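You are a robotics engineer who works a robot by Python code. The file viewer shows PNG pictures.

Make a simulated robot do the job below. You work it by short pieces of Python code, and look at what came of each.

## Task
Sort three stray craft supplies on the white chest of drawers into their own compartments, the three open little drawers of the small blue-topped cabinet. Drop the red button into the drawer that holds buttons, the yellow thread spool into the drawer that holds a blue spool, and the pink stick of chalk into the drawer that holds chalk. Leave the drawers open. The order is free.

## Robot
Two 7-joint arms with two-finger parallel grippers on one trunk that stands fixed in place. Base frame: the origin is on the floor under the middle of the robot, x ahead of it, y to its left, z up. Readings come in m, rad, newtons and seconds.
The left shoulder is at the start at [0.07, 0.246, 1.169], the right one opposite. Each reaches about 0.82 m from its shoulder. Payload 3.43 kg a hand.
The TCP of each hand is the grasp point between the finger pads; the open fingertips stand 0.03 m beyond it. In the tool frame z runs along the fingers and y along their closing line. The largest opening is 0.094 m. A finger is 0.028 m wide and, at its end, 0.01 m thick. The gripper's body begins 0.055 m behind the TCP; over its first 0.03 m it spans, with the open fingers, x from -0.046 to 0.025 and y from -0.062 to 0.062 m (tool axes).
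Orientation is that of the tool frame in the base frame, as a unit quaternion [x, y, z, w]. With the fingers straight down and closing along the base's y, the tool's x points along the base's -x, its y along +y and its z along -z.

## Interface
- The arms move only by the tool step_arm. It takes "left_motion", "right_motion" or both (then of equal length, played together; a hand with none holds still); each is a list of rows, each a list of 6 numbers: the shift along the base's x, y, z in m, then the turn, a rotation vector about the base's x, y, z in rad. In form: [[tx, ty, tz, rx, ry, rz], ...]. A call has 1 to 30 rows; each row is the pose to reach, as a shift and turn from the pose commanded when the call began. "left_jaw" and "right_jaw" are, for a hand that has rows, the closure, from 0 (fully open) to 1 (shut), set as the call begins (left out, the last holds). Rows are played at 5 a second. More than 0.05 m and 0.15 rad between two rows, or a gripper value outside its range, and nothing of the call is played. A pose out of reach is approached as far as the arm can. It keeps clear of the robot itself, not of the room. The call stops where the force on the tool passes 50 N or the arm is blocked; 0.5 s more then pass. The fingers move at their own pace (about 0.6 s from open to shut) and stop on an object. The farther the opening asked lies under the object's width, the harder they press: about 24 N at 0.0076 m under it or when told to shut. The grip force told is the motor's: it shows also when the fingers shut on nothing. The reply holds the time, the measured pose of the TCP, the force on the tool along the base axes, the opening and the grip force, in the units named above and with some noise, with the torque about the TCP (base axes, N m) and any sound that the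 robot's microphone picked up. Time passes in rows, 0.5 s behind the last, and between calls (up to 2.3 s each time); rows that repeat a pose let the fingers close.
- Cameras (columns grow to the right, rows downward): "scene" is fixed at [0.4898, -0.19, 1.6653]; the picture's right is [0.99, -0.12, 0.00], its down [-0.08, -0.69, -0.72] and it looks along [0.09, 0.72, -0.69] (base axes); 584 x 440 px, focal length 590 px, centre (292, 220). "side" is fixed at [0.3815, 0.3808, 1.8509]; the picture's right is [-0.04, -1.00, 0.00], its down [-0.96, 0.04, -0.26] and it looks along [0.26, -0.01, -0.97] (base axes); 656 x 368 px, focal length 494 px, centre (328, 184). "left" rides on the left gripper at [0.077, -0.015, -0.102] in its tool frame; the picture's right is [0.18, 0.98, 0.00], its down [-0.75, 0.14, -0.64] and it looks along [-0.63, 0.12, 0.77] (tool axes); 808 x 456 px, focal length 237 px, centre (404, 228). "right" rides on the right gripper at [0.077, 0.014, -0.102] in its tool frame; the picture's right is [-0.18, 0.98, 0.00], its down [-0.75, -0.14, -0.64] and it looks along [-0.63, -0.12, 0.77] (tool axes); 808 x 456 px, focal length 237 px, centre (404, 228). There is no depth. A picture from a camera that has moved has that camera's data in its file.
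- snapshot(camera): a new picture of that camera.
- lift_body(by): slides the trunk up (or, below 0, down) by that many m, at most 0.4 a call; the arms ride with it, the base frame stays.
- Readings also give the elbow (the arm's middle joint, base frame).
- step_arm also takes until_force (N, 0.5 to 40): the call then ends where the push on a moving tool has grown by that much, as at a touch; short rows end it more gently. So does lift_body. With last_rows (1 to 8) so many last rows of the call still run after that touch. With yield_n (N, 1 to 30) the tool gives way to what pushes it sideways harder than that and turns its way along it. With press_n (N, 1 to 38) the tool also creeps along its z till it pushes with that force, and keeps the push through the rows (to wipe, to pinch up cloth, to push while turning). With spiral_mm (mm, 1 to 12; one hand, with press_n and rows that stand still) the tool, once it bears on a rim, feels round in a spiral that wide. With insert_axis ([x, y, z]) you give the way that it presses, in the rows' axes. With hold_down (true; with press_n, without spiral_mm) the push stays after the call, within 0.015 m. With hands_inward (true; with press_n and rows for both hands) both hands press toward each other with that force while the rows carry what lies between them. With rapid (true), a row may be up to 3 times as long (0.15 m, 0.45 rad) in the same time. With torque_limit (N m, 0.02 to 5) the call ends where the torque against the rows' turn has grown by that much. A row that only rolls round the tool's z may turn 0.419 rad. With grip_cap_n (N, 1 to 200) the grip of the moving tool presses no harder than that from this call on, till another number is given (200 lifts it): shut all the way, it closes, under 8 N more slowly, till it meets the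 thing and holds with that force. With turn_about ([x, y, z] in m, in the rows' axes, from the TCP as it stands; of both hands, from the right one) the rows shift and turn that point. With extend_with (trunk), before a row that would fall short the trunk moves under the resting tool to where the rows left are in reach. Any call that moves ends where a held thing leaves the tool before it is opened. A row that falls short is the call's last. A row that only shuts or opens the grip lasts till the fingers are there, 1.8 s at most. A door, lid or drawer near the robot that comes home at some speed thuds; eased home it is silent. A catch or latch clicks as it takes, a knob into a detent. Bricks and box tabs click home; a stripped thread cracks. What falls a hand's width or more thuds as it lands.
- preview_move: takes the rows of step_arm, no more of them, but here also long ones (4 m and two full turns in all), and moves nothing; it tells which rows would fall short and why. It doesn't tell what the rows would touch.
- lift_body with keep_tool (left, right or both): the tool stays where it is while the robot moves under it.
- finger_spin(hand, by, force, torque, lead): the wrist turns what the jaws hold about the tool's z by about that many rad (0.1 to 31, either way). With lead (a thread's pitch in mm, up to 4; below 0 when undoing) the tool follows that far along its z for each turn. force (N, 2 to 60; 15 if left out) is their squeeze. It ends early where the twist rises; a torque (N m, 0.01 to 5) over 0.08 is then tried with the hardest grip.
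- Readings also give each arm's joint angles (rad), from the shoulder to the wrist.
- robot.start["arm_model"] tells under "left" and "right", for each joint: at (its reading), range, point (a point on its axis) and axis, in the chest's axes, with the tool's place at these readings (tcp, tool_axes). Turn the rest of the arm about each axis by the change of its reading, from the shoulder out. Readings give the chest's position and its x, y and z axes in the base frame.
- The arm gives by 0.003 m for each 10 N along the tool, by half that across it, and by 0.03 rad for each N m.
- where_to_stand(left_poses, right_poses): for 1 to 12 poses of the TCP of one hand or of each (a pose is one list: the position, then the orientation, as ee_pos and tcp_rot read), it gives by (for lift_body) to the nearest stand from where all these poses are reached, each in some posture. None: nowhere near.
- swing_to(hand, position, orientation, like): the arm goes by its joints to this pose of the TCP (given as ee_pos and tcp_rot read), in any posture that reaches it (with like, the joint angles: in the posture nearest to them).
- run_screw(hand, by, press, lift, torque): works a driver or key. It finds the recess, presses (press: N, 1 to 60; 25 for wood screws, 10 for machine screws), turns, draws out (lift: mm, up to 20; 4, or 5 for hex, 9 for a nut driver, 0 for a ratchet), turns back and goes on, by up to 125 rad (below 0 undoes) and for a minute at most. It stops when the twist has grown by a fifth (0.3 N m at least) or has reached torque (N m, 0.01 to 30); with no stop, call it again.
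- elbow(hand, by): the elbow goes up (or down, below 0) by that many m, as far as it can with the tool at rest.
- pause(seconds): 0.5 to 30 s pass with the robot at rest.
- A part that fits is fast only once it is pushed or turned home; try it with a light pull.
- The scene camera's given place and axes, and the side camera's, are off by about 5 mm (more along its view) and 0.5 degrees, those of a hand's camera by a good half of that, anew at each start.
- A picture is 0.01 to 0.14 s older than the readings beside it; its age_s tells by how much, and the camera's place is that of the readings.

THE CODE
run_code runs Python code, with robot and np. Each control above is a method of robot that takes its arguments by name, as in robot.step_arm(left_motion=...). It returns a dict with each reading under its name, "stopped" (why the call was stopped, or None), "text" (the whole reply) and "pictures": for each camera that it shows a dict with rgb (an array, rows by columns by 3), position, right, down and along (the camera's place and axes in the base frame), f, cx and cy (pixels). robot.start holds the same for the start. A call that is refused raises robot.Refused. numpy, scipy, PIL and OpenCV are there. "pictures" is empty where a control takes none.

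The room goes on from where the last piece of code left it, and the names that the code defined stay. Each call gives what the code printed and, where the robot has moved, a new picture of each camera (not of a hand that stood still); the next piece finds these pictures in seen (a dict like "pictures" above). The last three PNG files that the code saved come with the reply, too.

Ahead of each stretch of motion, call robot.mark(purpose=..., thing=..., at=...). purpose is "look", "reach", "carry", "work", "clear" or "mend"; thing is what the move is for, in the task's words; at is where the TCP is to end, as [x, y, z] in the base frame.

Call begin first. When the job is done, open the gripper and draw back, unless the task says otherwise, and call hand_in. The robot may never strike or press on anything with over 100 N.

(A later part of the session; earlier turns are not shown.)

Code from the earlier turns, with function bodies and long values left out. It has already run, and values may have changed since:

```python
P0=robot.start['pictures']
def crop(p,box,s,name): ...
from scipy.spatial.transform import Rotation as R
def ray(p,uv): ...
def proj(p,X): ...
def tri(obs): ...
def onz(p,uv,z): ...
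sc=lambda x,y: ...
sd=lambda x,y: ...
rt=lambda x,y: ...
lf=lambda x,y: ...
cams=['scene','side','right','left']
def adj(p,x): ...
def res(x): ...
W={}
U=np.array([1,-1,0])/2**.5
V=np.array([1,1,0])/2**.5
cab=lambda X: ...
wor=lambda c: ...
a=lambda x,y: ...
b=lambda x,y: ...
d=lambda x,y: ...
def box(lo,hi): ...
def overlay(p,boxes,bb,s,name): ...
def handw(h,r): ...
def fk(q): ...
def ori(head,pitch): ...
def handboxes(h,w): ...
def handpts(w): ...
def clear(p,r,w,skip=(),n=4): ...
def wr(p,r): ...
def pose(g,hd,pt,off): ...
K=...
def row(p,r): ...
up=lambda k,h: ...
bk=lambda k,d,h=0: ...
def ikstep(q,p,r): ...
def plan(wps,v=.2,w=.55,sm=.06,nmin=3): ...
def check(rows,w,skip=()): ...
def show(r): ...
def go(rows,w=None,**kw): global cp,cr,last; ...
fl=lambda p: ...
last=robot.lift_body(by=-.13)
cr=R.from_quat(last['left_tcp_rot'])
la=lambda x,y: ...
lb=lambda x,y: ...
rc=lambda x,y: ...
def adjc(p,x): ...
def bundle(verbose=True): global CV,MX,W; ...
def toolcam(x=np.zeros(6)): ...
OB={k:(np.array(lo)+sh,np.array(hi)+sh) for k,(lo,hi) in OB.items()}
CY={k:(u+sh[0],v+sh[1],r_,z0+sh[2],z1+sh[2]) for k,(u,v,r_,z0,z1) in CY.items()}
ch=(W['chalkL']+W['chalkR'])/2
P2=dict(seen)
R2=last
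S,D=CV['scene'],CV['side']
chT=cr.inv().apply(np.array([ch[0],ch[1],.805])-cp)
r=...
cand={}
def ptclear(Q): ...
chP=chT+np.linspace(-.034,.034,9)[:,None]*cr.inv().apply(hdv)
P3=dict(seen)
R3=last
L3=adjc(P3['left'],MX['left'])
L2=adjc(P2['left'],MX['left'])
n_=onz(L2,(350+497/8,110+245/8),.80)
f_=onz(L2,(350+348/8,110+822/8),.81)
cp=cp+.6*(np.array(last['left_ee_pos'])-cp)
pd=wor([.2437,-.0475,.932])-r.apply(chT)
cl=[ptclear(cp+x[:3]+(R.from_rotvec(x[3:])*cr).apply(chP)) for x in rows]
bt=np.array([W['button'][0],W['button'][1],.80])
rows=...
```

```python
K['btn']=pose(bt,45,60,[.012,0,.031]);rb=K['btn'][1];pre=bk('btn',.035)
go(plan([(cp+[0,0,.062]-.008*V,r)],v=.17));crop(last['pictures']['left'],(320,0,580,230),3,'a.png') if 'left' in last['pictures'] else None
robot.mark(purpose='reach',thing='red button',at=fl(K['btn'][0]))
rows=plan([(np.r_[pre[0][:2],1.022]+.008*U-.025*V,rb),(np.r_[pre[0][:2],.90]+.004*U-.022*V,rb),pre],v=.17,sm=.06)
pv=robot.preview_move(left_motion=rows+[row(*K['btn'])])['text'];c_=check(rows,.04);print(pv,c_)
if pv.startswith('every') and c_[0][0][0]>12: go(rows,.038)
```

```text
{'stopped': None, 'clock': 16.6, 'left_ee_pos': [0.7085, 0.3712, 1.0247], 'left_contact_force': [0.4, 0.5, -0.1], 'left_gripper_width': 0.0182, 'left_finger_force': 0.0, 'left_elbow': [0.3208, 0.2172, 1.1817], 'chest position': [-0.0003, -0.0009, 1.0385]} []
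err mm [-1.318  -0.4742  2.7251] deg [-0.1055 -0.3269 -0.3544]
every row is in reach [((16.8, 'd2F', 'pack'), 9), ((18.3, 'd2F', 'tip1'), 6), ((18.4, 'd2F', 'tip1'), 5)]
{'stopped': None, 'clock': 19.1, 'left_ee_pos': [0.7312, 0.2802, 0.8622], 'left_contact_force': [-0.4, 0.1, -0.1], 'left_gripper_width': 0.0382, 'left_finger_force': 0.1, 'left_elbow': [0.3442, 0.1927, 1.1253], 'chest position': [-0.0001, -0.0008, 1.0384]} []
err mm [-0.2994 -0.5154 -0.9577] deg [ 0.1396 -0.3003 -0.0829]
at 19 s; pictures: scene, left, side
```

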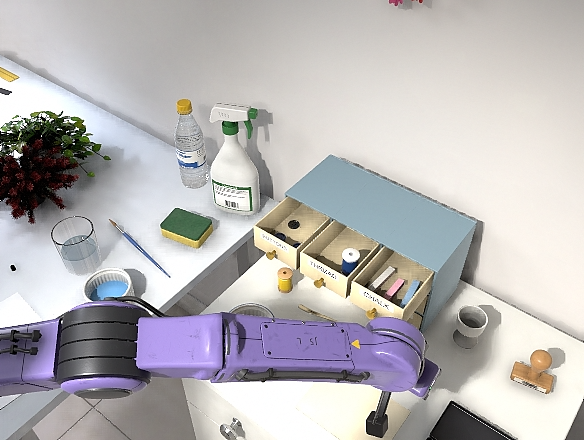

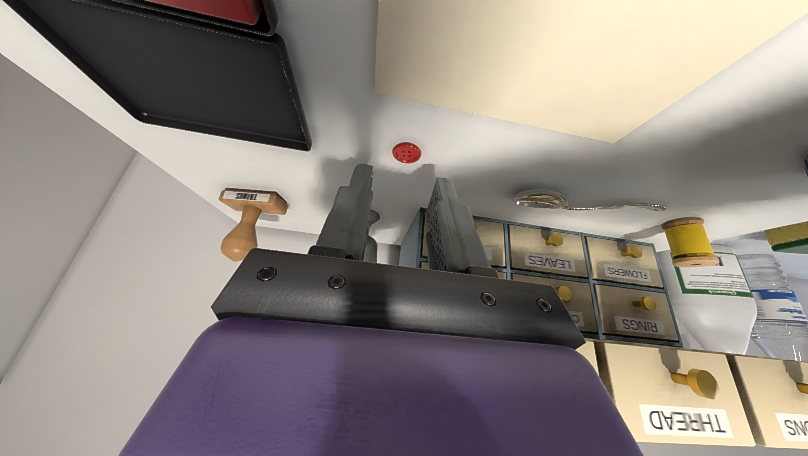

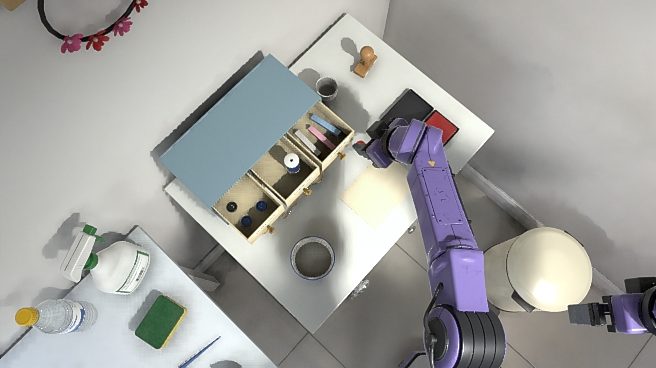

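```python
P4=dict(seen);R4=last
crop(P4['left'],(360,125,460,200),12,'a.png');crop(P4['left'],(590,120,740,300),6,'b.png')
L4=adjc(P4['left'],MX['left'])
for z in(.802,.804,.806):print(onz(L4,(406.7,153.5),z))
print(W['button'],P4['left']['position'],np.array(last['left_ee_pos'])+R.from_quat(last['left_tcp_rot']).apply([.077,-.0146,-.102]))
```

```text
[0.7463 0.2972 0.802 ]
[0.7446 0.2951 0.804 ]
[0.743  0.2931 0.806 ]
[0.7475 0.2967 0.8033] [0.6575 0.1874 0.9108] [0.6579 0.1866 0.9114]
at 19 s; pictures: a.png, b.png
```

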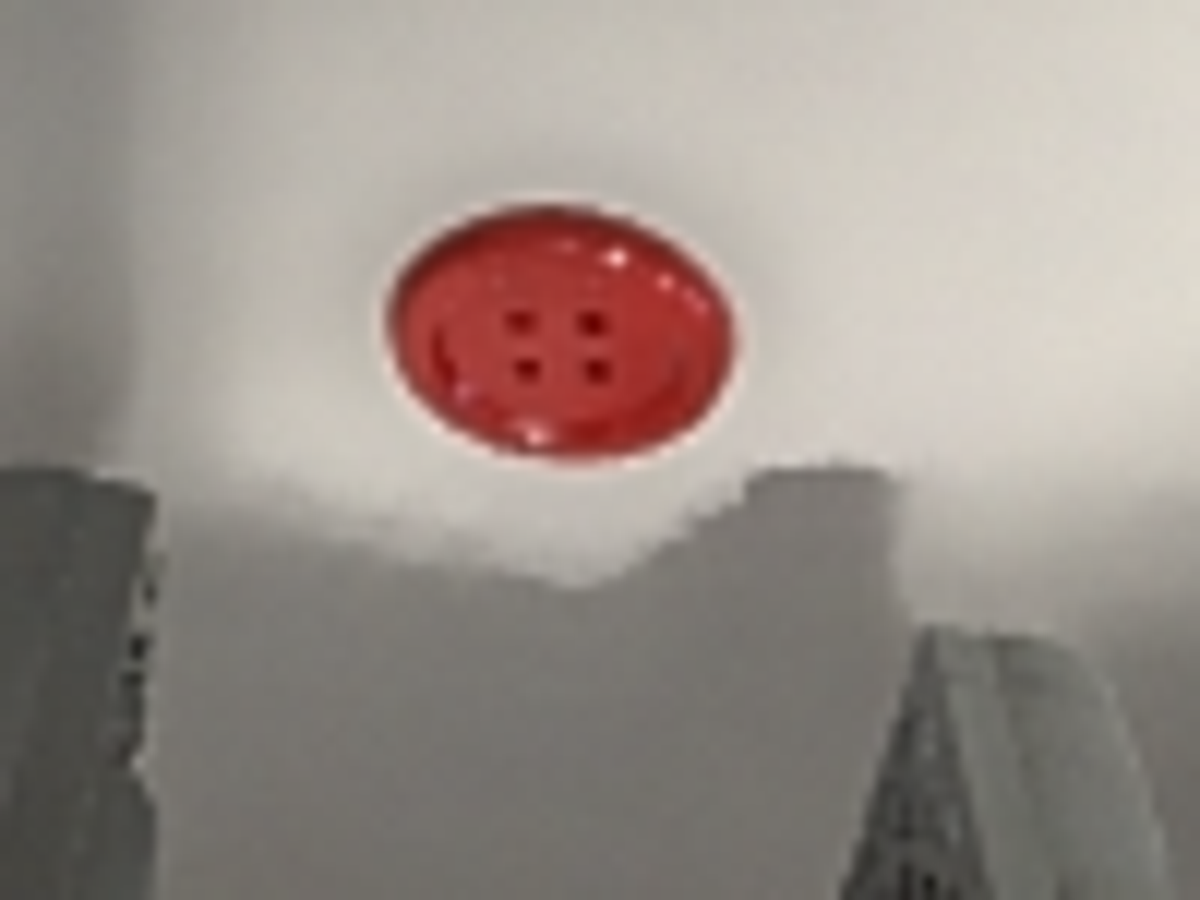

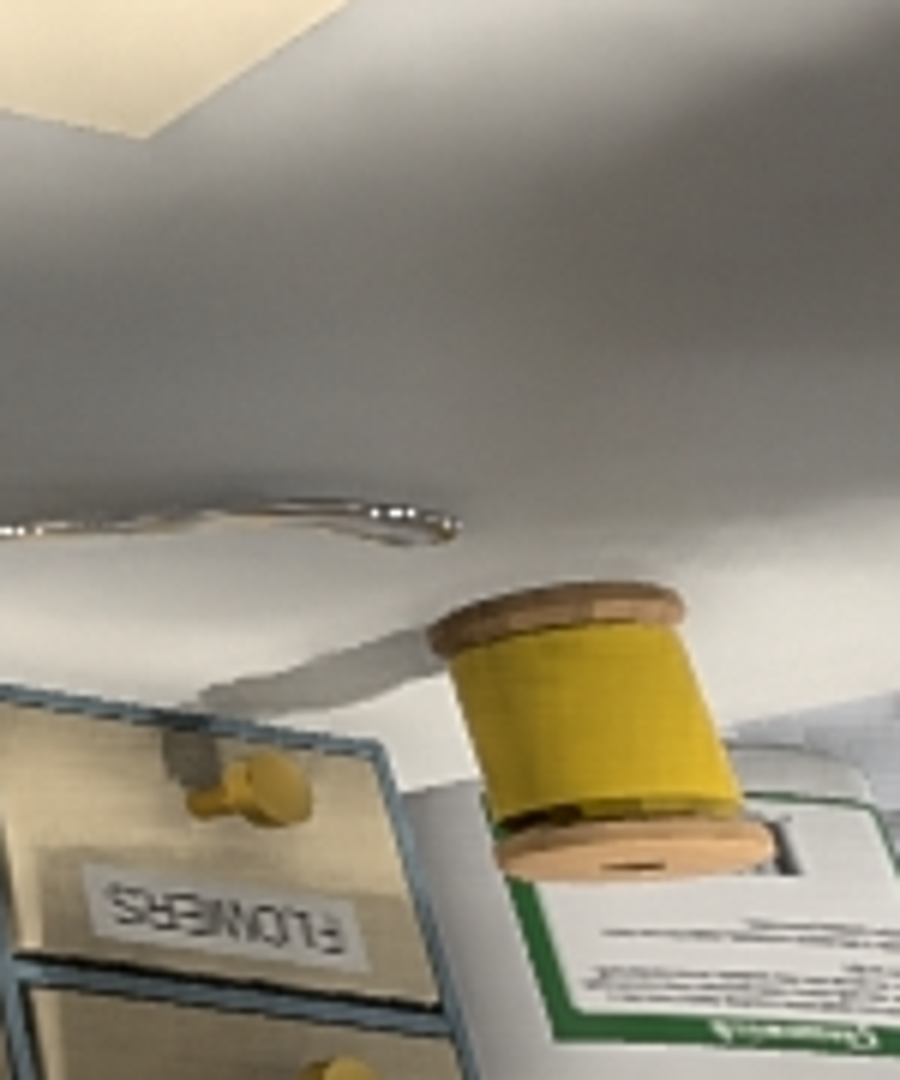

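```python
bt=np.array([.746,.2965,.80])
pg=bt-.0015*V+[0,0,-.003]-rb.apply([.014,0,.03])
rows=plan([(pg+[0,0,.009],rb),(pg,rb)],v=.06)
go(rows,until_force=3);print('corner',cp+cr.apply([.014,0,.03]), 'y axis',cr.apply([0,1,0]))
p=robot.snapshot(camera='left')['pictures']['left'];crop(p,(360,135,460,210),12,'a.png')
```

```text
{'stopped': "stopped in row 5 (left hand): the force on the tool changed by as much as was asked; the commanded pose now lies on the row's line, as far along as the tool got", 'clock': 21.6, 'left_ee_pos': [0.7426, 0.2928, 0.8331], 'left_contact_force': [-0.6, -1.2, 0.4], 'left_gripper_width': 0.0382, 'left_finger_force': 0.0, 'left_elbow': [0.354, 0.2067, 1.0938], 'chest position': [-0.0001, -0.0008, 1.0383]} []
err mm [0. 0. 0.] deg [0. 0. 0.]
corner [0.7447 0.295  0.8001] y axis [-0.7048  0.7094  0.0012]
at 22 s; pictures: scene, left, side, a.png
```

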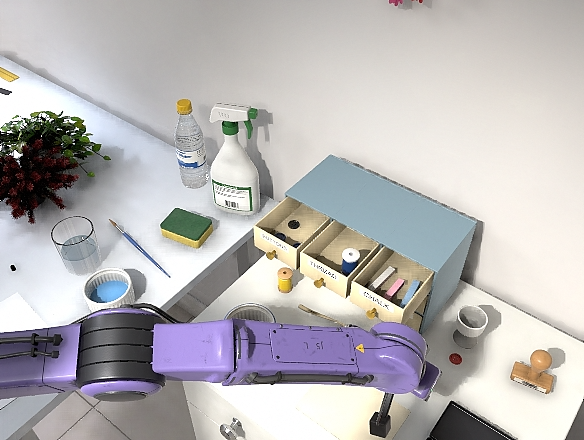

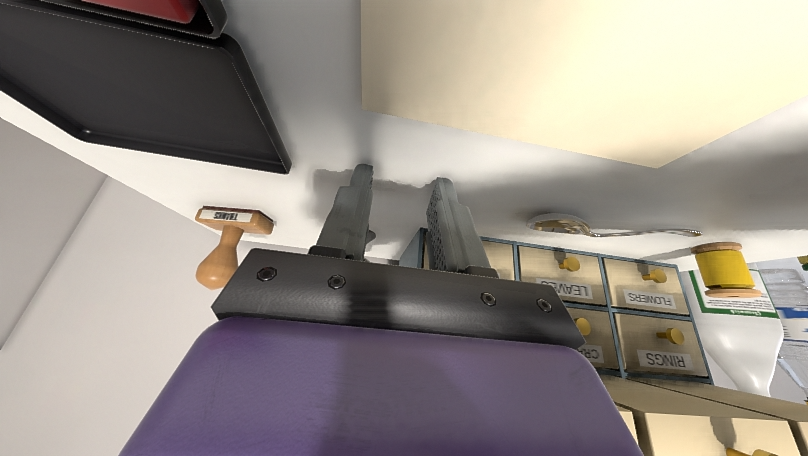

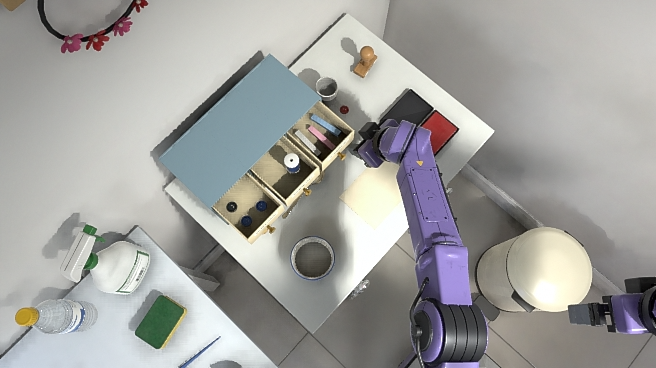

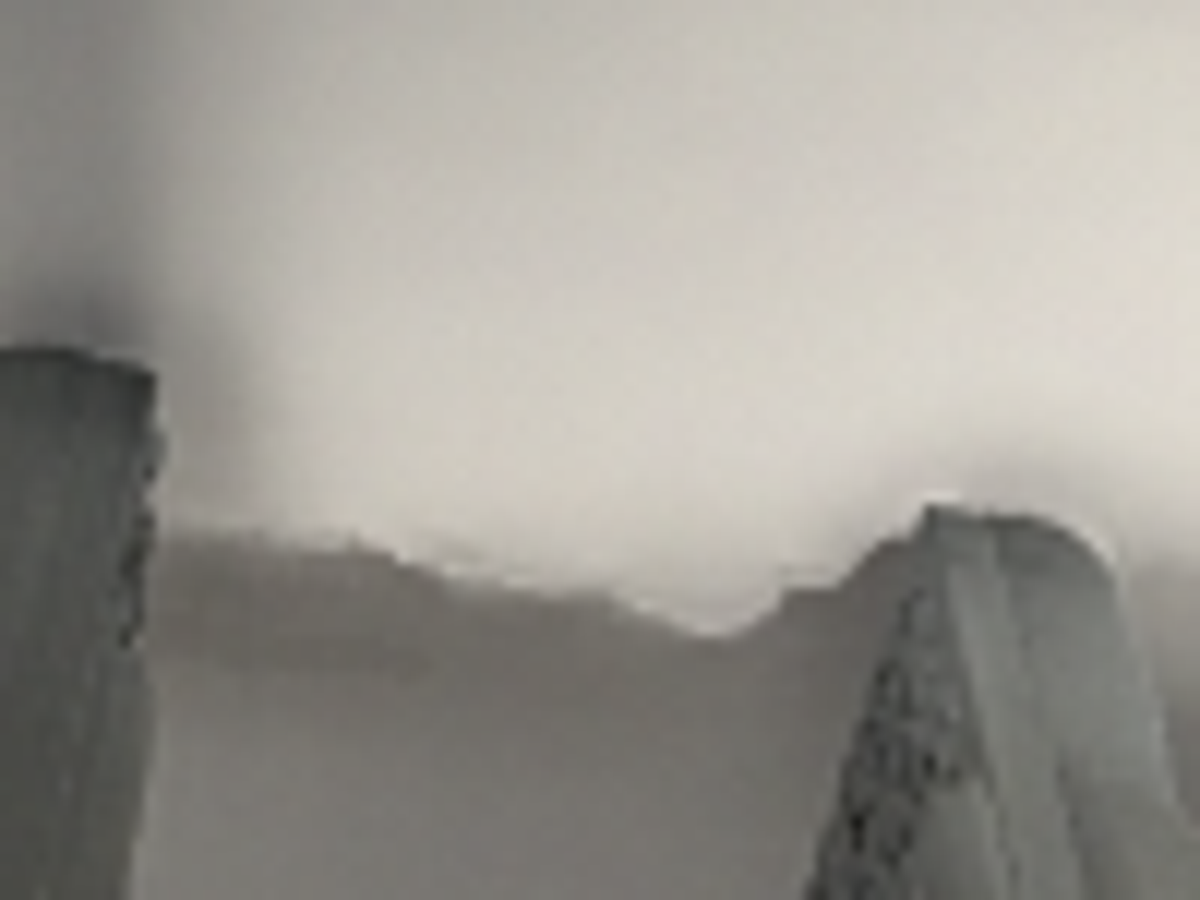

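```python
print(last['text'])
P5={c:robot.snapshot(camera=c)['pictures'][c] for c in cams};R5=last
def red(p,bb):
    a=np.asarray(p['rgb']).astype(float)[bb[1]:bb[3],bb[0]:bb[2]];m=np.clip((a[...,0]-a[...,1])/(a[...,0]+a[...,1]+10)-.12,0,.2)
    yy,xx=np.mgrid[bb[1]:bb[3],bb[0]:bb[2]];return np.array([(m*xx).sum(),(m*yy).sum()])/m.sum()+.5
o=[(S,red(P5['scene'],(444,348,468,370))),(D,red(P5['side'],(336,102,353,117)))]
o0=[(S,red(P0['scene'],(399,370,423,393))),(D,red(P0['side'],(354,137,369,153)))]
print(o[0][1],o[1][1],tri(o),tri(o0),cab(tri(o)[0]))
crop(P5['scene'],(400,280,570,410),7,'a.png');crop(P5['side'],(290,35,440,170),8,'b.png');crop(P5['right'],(560,230,680,330),9,'c.png')
```

```text
clock: 21.6
left_ee_pos: [0.7426, 0.2928, 0.8331]
left_tcp_rot: [-0.368, 0.893, 0.1, 0.241]
left_contact_force: [-0.6, -1.2, 0.4]
left_wrist_torque: [0.0, 0.03, 0.03]
left_gripper_width: 0.0382
left_finger_force: 0.0
left_joint angles: [1.866, -0.166, -0.328, 0.714, 0.192, -0.963, 1.196]
left_elbow: [0.354, 0.2067, 1.0938]
right_ee_pos: [0.3687, -0.0459, 1.0855]
right_tcp_rot: [-0.001, 1.0, 0.001, -0.001]
right_contact_force: [-0.1, 0.2, 0.7]
right_wrist_torque: [-0.01, 0.02, 0.02]
right_gripper_width: 0.0939
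right_finger_force: 0.1
right_joint angles: [2.485, 0.483, 1.314, 1.819, 1.758, 1.941, -2.536]
right_elbow: [0.2416, -0.3569, 1.2465]
left joints allow a turn about the tool's z of: [4.538, -1.92]
trunk travel left (down, up): [-0.618, 0.222]
chest position: [-0.0001, -0.0008, 1.0383]
chest axes: [[1.0, 0.0, -0.0001], [0.0, 1.0, 0.0], [0.0001, 0.0, 1.0]]
stopped in row 5 (left hand): the force on the tool changed by as much as was asked; the commanded pose now lies on the row's line, as far along as the tool got
[455.7213 358.9661] [344.2992 109.9086] (array([0.8332, 0.3285, 0.8035]), [[0.1, -0.0], [0.0, 0.1]]) (array([0.7474, 0.2962, 0.8033]), [[0.2, -0.0], [0.0, 0.1]]) [ 0.3615 -0.0071  0.8035]
at 22 s; pictures: a.png, b.png, c.png
```

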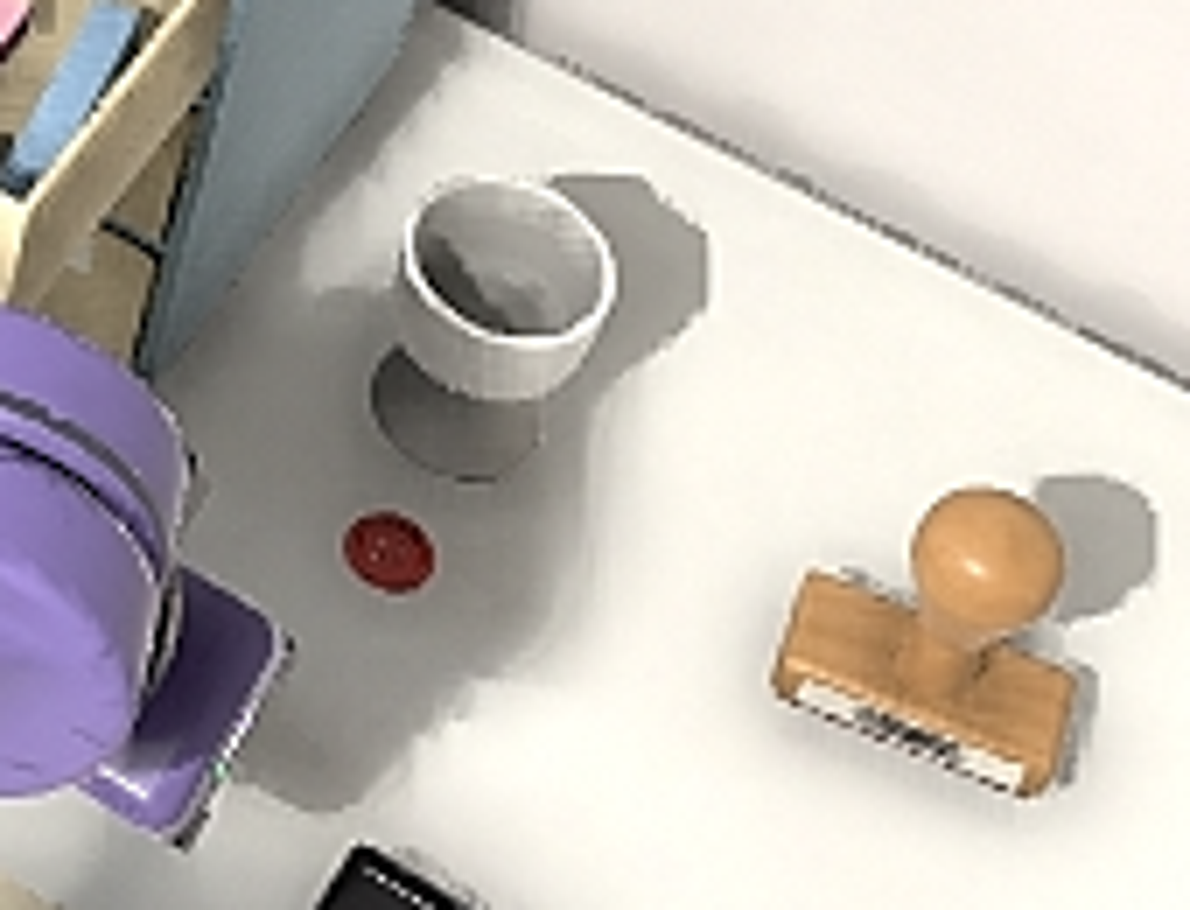

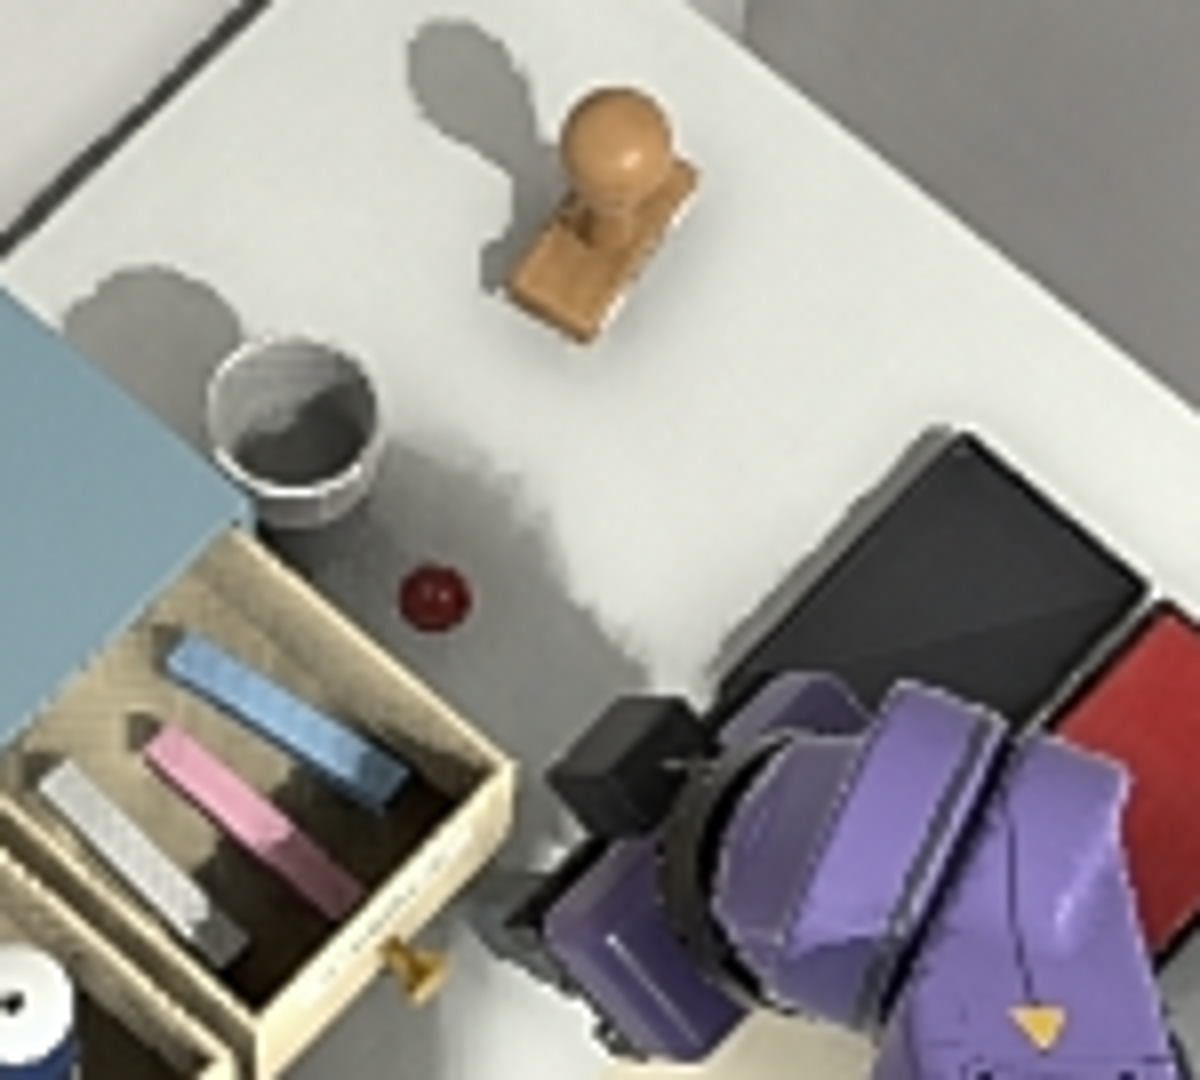

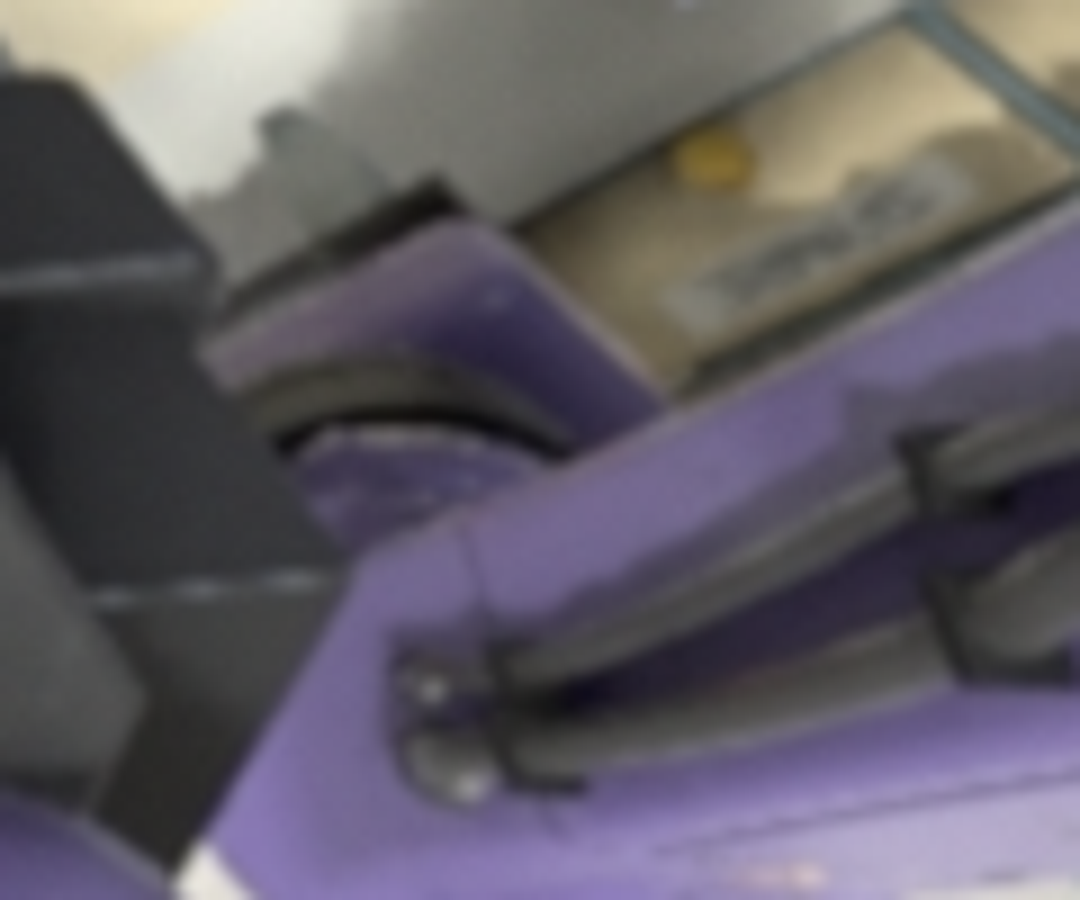

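```python
X,e=tri([(S,np.array([400+510/7,280+260/7])),(D,np.array([290+294/8,35+415/8]))]);print('egg',cab(X),e,np.linalg.norm(onz(D,(290+206/8,35+415/8),X[2])-onz(D,(290+383/8,35+415/8),X[2])))
eg=cab(X);CY['egg']=(eg[0],eg[1],.025,.8,eg[2])
ink=cab(onz(D,(290+700/8,35+700/8),.805));print('ink',ink,cab(onz(S,(400+358/7,280+845/7),.805)))
OB['ink']=(np.array([.385,-.24,.8]),np.array([.49,-.075,.82]))
b2=np.array([.8322,.3287,.80])
for pt in(45,42,40,38,36,34):
  for hd in(20,25,30,35,40):
    r=ori(hd,pt);hv=R.from_euler('z',hd,degrees=True).apply([1,0,0]);p=b2-r.apply([.014,0,.03]);print(pt,hd,wr(p,r),clear(p,r,.038,('table',),2))
  print('  cam z',(p+r.apply(handboxes('left',.04)['cam']))[:,2].min())
overlay(dict(S,rgb=P5['scene']['rgb']),handw('left',R5),(330,310,460,440),8,'a.png')
crop(P3['scene'],(320,220,430,320),10,'b.png');crop(P2['scene'],(110,270,250,410),8,'c.png')
```

```text
egg [0.3556 0.0417 0.8623] [[0.0, 0.0], [0.0, -0.0]] 0.04819632247667037
ink [ 0.3893 -0.083   0.805 ] [ 0.3904 -0.0822  0.805 ]
45 20 (0.626, 0.965) [(-2.2, 'egg', 'tip1'), (-1.8, 'd2F', 'wrist')]
45 25 (0.631, 0.965) [(-0.8, 'd2R', 'body'), (-0.2, 'egg', 'tip1')]
45 30 (0.636, 0.965) [(1.6, 'egg', 'tip1'), (3.6, 'd2B', 'body')]
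45 35 (0.643, 0.965) [(3.4, 'egg', 'tip1'), (10.1, 'd2B', 'body')]
45 40 (0.651, 0.965) [(5.5, 'egg', 'tip1'), (16.6, 'ink', 'cam')]
  cam z 0.8319400133061964
42 20 (0.618, 0.958) [(-1.5, 'd2R', 'body'), (-1.3, 'd2B', 'body')]
42 25 (0.623, 0.958) [(-1.4, 'd2R', 'body'), (-0.1, 'd2B', 'body')]
42 30 (0.629, 0.958) [(2.6, 'egg', 'tip1'), (3.2, 'd2B', 'body')]
42 35 (0.636, 0.958) [(4.5, 'egg', 'tip1'), (9.9, 'd2B', 'body')]
42 40 (0.644, 0.958) [(6.5, 'egg', 'tip1'), (10.2, 'ink', 'cam')]
  cam z 0.8246224932441476
40 20 (0.613, 0.952) [(-1.0, 'd2B', 'body'), (-0.8, 'd2F', 'wrist')]
40 25 (0.618, 0.952) [(-1.3, 'd2R', 'body'), (-1.0, 'd2B', 'body')]
40 30 (0.624, 0.952) [(3.3, 'd2B', 'body'), (3.3, 'd2R', 'body')]
40 35 (0.632, 0.952) [(5.2, 'egg', 'tip1'), (9.8, 'd2B', 'body')]
40 40 (0.64, 0.952) [(6.1, 'ink', 'cam'), (7.2, 'egg', 'tip1')]
  cam z 0.8197054066070398
38 20 (0.608, 0.946) [(-1.3, 'd2B', 'body'), (-1.2, 'd2F', 'wrist')]
38 25 (0.613, 0.946) [(-1.3, 'd2B', 'body'), (-1.3, 'd2R', 'body')]
38 30 (0.62, 0.946) [(2.5, 'd2B', 'body'), (2.5, 'd2R', 'body')]
38 35 (0.627, 0.946) [(5.9, 'egg', 'tip1'), (9.3, 'd2B', 'body')]
38 40 (0.636, 0.946) [(4.5, 'ink', 'cam'), (7.9, 'egg', 'tip1')]
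  cam z 0.814047913926679
36 20 (0.603, 0.941) [(-1.8, 'd2F', 'wrist'), (-1.4, 'd2B', 'wrist')]
36 25 (0.608, 0.941) [(-1.2, 'd2B', 'body'), (0.2, 'd2F', 'wrist')]
36 30 (0.615, 0.941) [(2.3, 'd2B', 'body'), (2.3, 'd2R', 'body')]
36 35 (0.623, 0.941) [(6.7, 'egg', 'tip1'), (9.3, 'd2B', 'body')]
36 40 (0.633, 0.941) [(4.5, 'ink', 'cam'), (8.7, 'egg', 'tip1')]
  cam z 0.8079784752977163
34 20 (0.599, 0.935) [(-1.3, 'd2R', 'wrist'), (-0.3, 'd2F', 'wrist')]
34 25 (0.604, 0.935) [(0.5, 'd2F', 'wrist'), (0.5, 'd2R', 'wrist')]
34 30 (0.611, 0.935) [(2.4, 'd2B', 'body'), (2.4, 'd2R', 'body')]
34 35 (0.619, 0.935) [(7.5, 'egg', 'tip1'), (8.8, 'd2F', 'body')]
34 40 (0.629, 0.935) [(4.5, 'ink', 'cam'), (9.4, 'egg', 'tip1')]
  cam z 0.801899316125593
at 22 s; pictures: a.png, b.png, c.png
```

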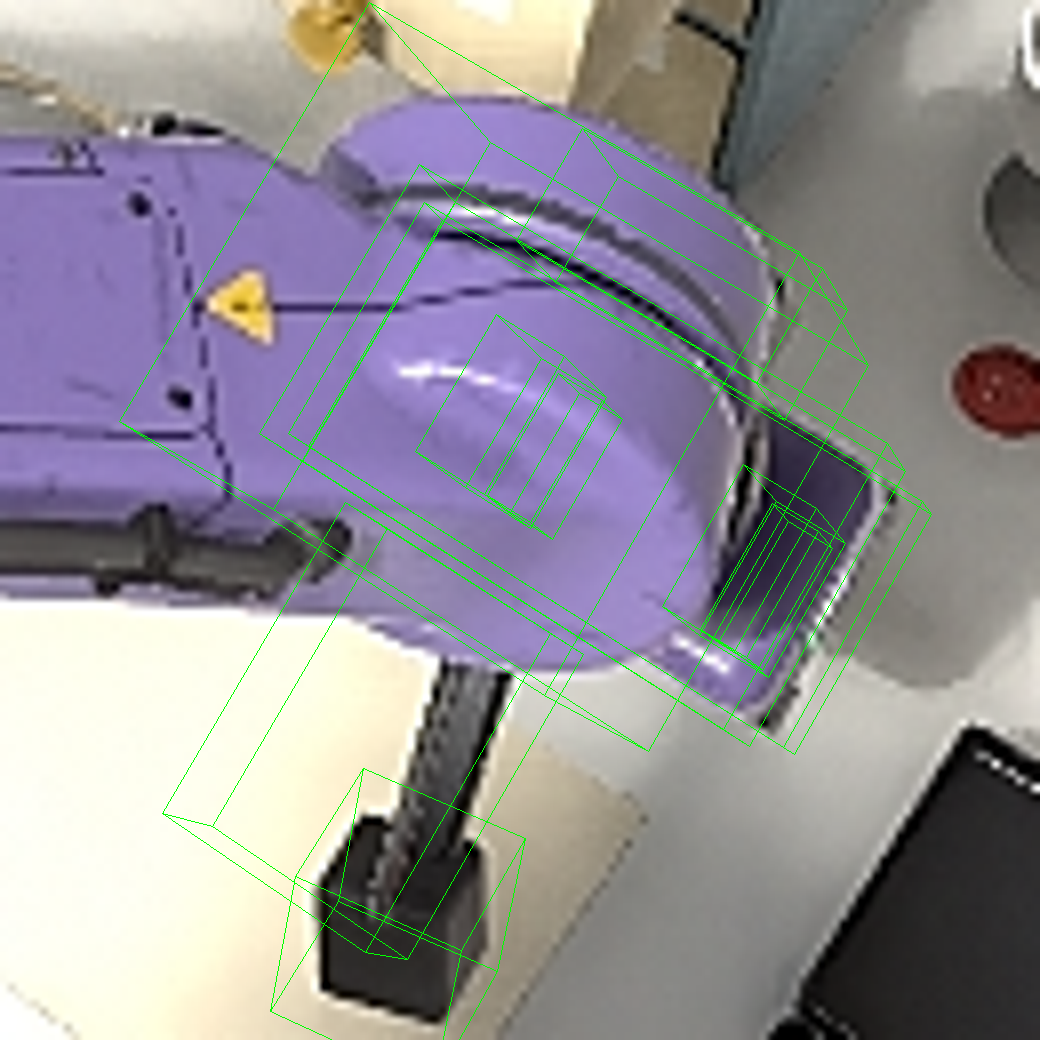

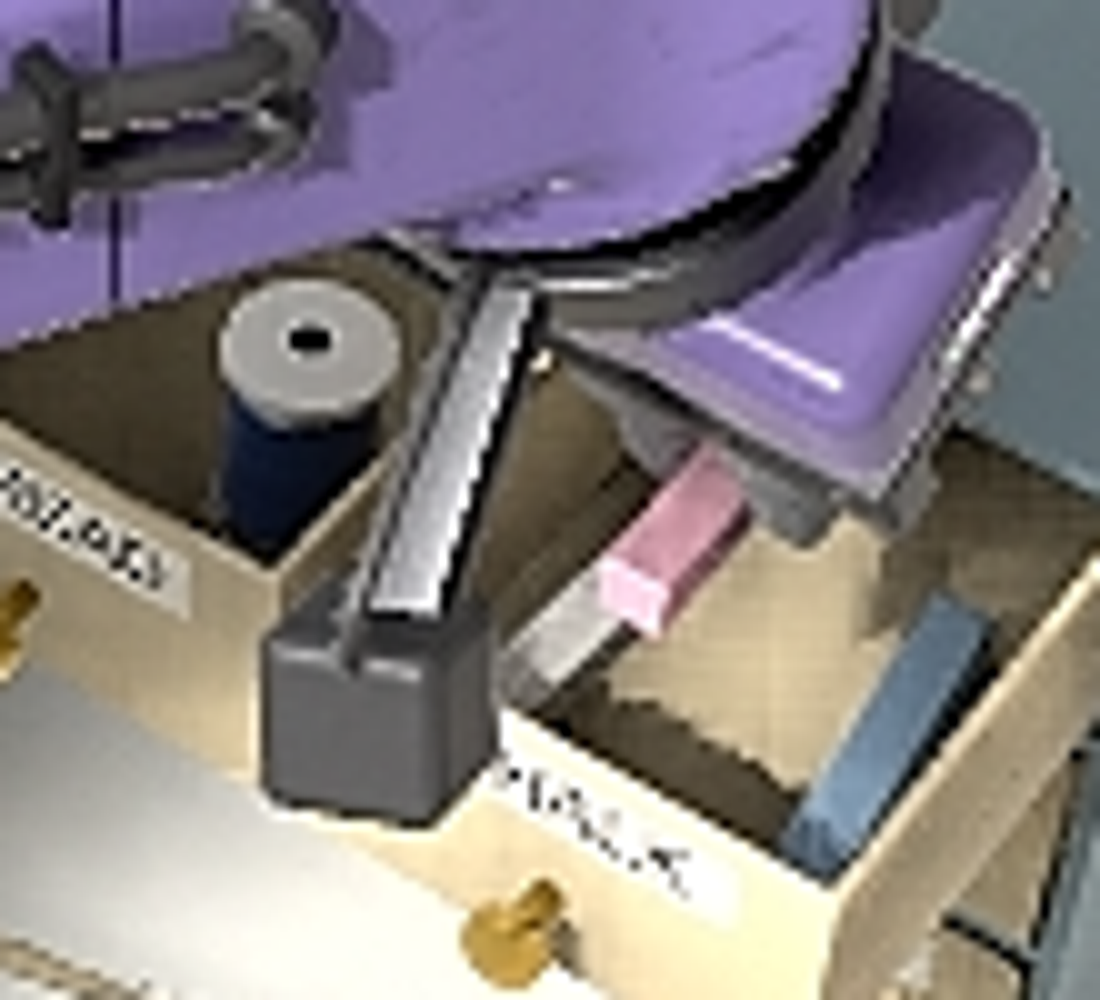

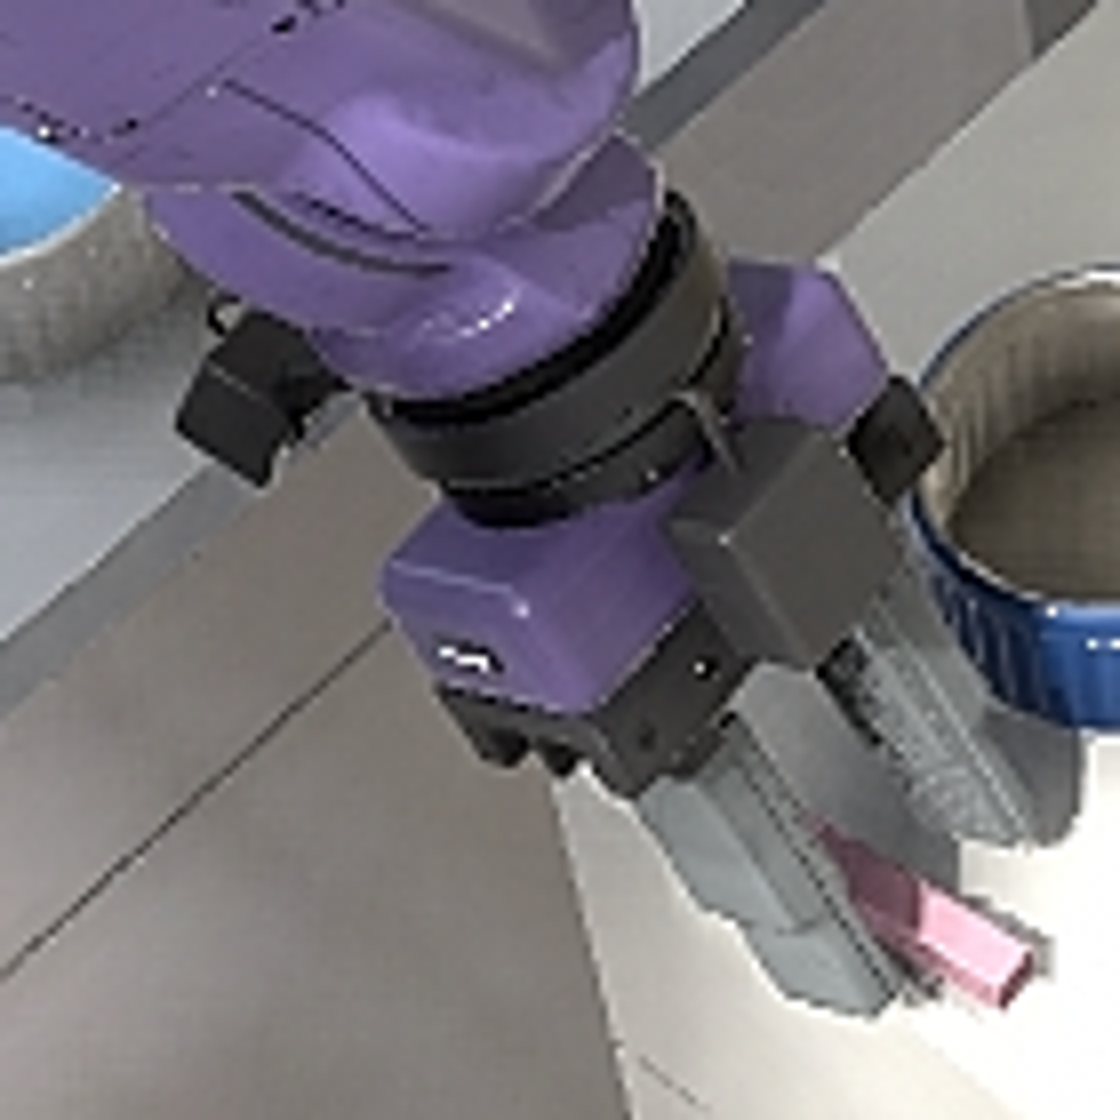

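```python
_hb=handboxes
def handboxes(h,w):
    bx=_hb(h,w);sg=-1 if h=='left' else 1
    c=np.array([0.077,sg*0.0145,-0.102]);M=np.array([[-sg*0.18,0.98,0],[-0.75,-sg*0.14,-0.64],[-0.63,-sg*0.12,0.77]])
    bx['cam']=c+box([-.011,-.011,-.024],[.011,.011,.001])@M
    bx['brk']=box([.03,min(0,sg*.024),-.135],[.085,max(0,sg*.024),-.108])
    return bx
overlay(dict(S,rgb=P3['scene']['rgb']),handw('left',R3),(320,220,430,320),10,'a.png')
overlay(dict(S,rgb=P2['scene']['rgb']),handw('left',R2),(110,270,250,410),8,'b.png')
for pt,hd in((38,35),(36,35),(35,34),(34,35),(33,34)):
    r=ori(hd,pt);p=b2-r.apply([.014,0,.03])
    print(pt,hd,wr(p,r),clear(p,r,.038,('table',),5),(p+r.apply(handboxes('left',.04)['cam']))[:,2].min())
    for dz in(.06,.09): print('   ',dz,robot.preview_move(left_motion=[row(p+[0,0,dz],r)])['text'])
flip=R.from_euler('z',180,degrees=True)
for pt,hd in((30,32),(27,32),(25,32)):
    r=ori(hd,pt)*flip;p=b2-r.apply([-.014,0,.03])
    print(pt,hd,wr(p,r),clear(p,r,.038,('table',),5),robot.where_to_stand(left_poses=[fl(p)+fl(r.as_quat())])['text'])
```

```text
38 35 (0.627, 0.946) [(5.9, 'egg', 'tip1'), (9.3, 'd2B', 'body'), (9.3, 'd2F', 'body'), (9.3, 'd2R', 'body'), (21.6, 'ink', 'fin-1')] 0.8186897319395586
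    0.06 every row is in reach
    0.09 every row is in reach
36 35 (0.623, 0.941) [(6.7, 'egg', 'tip1'), (9.3, 'd2B', 'body'), (9.3, 'd2F', 'body'), (9.3, 'd2R', 'body'), (19.4, 'ink', 'fin-1')] 0.8128352651358058
    0.06 every row is in reach
    0.09 every row is in reach
35 34 (0.62, 0.938) [(6.7, 'egg', 'tip1'), (7.4, 'd2B', 'body'), (7.4, 'd2F', 'body'), (7.4, 'd2R', 'body'), (18.1, 'ink', 'fin-1')] 0.8099017209172616
    0.06 every row is in reach
    0.09 every row is in reach
34 35 (0.619, 0.935) [(7.5, 'egg', 'tip1'), (8.8, 'd2F', 'body'), (9.0, 'd2B', 'body'), (9.0, 'd2R', 'body'), (17.2, 'ink', 'fin-1')] 0.8069651605386061
    0.06 every row is in reach
    0.09 every row is in reach
33 34 (0.616, 0.932) [(7.5, 'egg', 'tip1'), (7.8, 'd2F', 'body'), (8.1, 'd2B', 'body'), (8.1, 'd2R', 'body'), (16.0, 'ink', 'fin-1')] 0.8040264785045773
    0.06 every row is in reach
    0.09 every row is in reach
30 32 (0.607, 0.922) [(8.1, 'egg', 'tip-1'), (10.6, 'd2F', 'body'), (11.1, 'd2B', 'body'), (11.1, 'd2R', 'body'), (12.8, 'ink', 'fin1')] by: None
27 32 (0.602, 0.912) [(8.8, 'ink', 'rail'), (9.3, 'egg', 'tip-1'), (14.7, 'd2F', 'wrist'), (15.2, 'd2B', 'wrist'), (15.2, 'd2R', 'wrist')] by: None
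25 32 (0.598, 0.906) [(6.0, 'ink', 'rail'), (10.2, 'egg', 'tip-1'), (18.1, 'd2F', 'wrist'), (18.8, 'd2B', 'wrist'), (18.8, 'd2R', 'wrist')] by: None
at 22 s; pictures: scene, side, a.png, b.png
```

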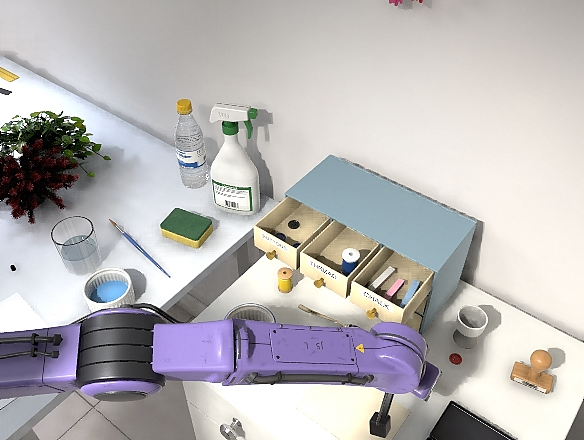

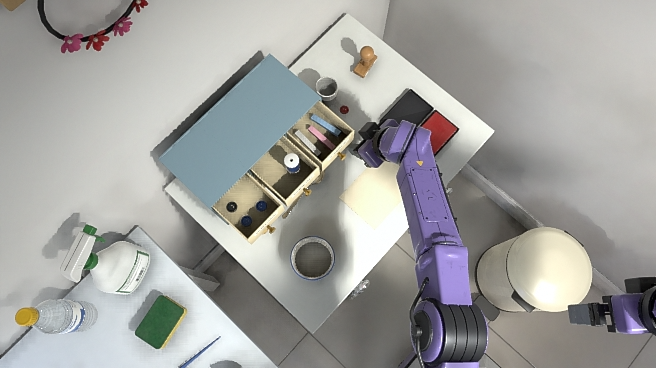

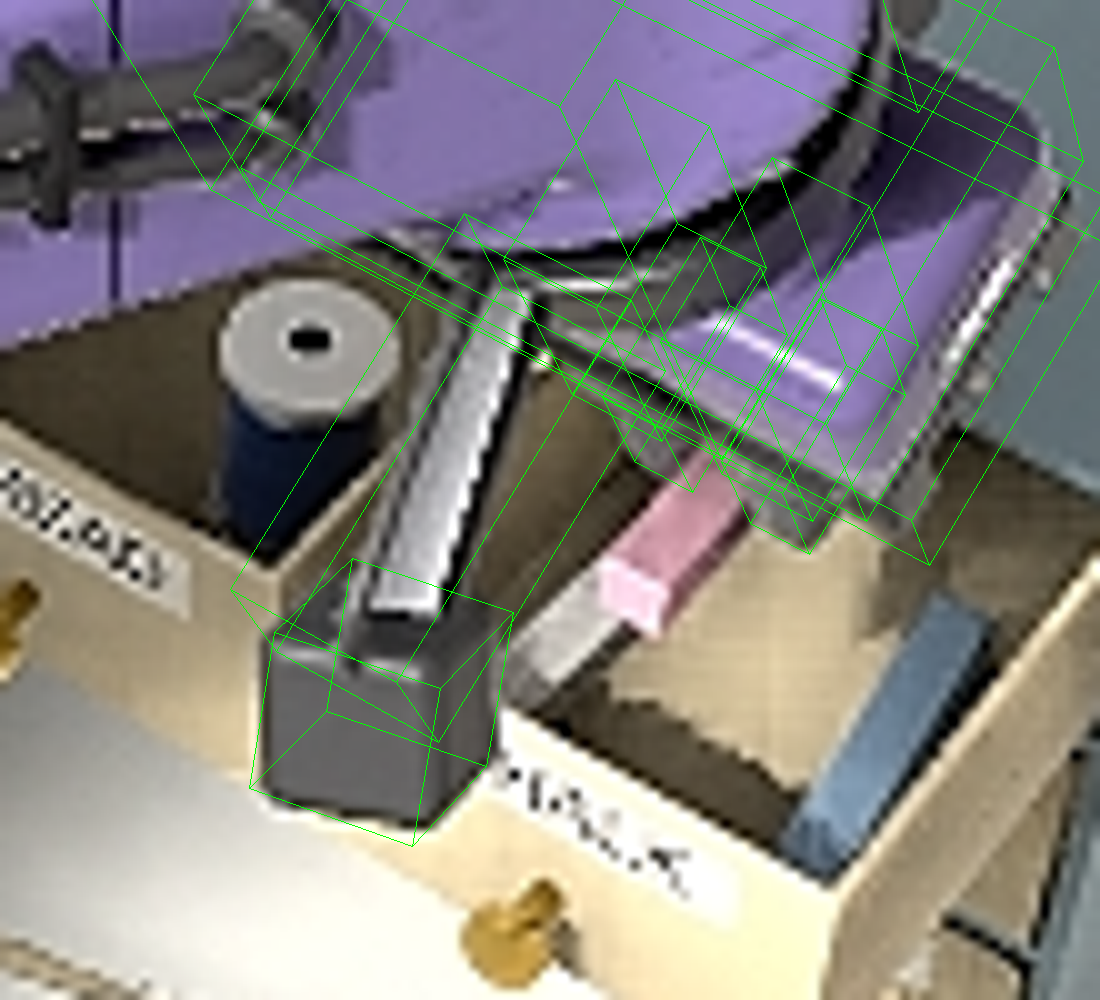

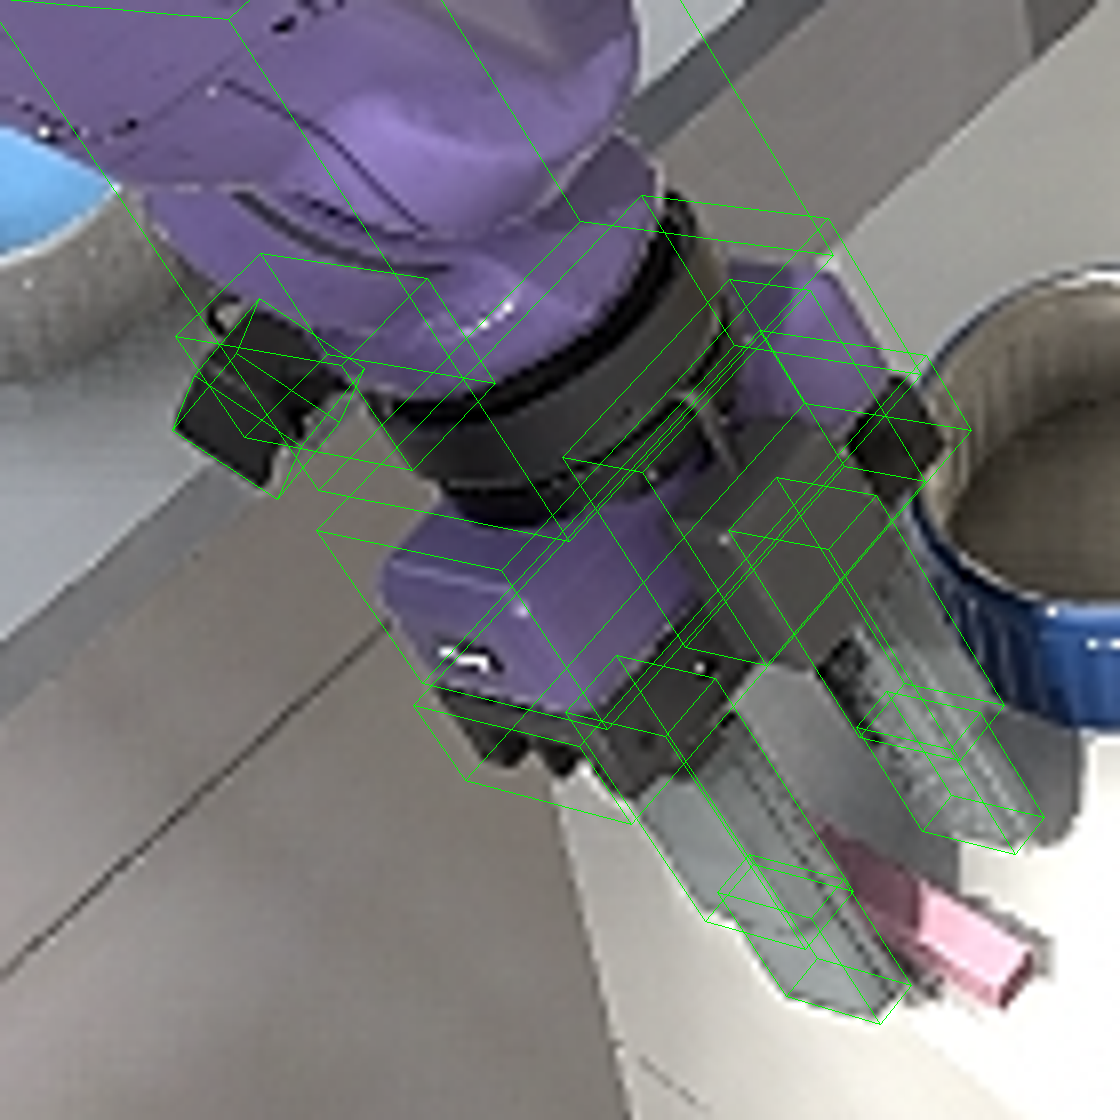

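```python
CY['egg']=(eg[0],eg[1],.025,.83,eg[2]);CY['eggfoot']=(eg[0],eg[1],.021,.8,.83)
rb=ori(34,35);K['btn']=(b2-rb.apply([.014,0,.03]),rb)
pre=(bk('btn',.045)[0]+.011*U+[0,0,.002],rb)
rows=plan([(cp+[0,0,.016]+.004*U-.003*V,ori(44,57)),pre],v=.1,w=.45)
pv=robot.preview_move(left_motion=rows)['text'];c_=check(rows[1:],.038);print(len(rows),pv,c_,clear(*pre,.038))
if pv.startswith('every') and c_[0][0][0]>11:
    robot.mark(purpose='mend',thing='red button',at=fl(K['btn'][0]))
    go(rows)
    if not last['stopped']:
        last=robot.lift_body(by=-.085,keep_tool='left');show(last)
```

```text
8 every row is in reach [((5.5, 'd2F', 'rail'), 3), ((7.9, 'd2F', 'rail'), 2), ((7.9, 'd2F', 'rail'), 4)] [(12.6, 'd2F', 'rail'), (12.9, 'd2B', 'rail'), (12.9, 'd2R', 'rail'), (21.3, 'ink', 'tip-1')]
at 22 s; pictures: scene, side
```

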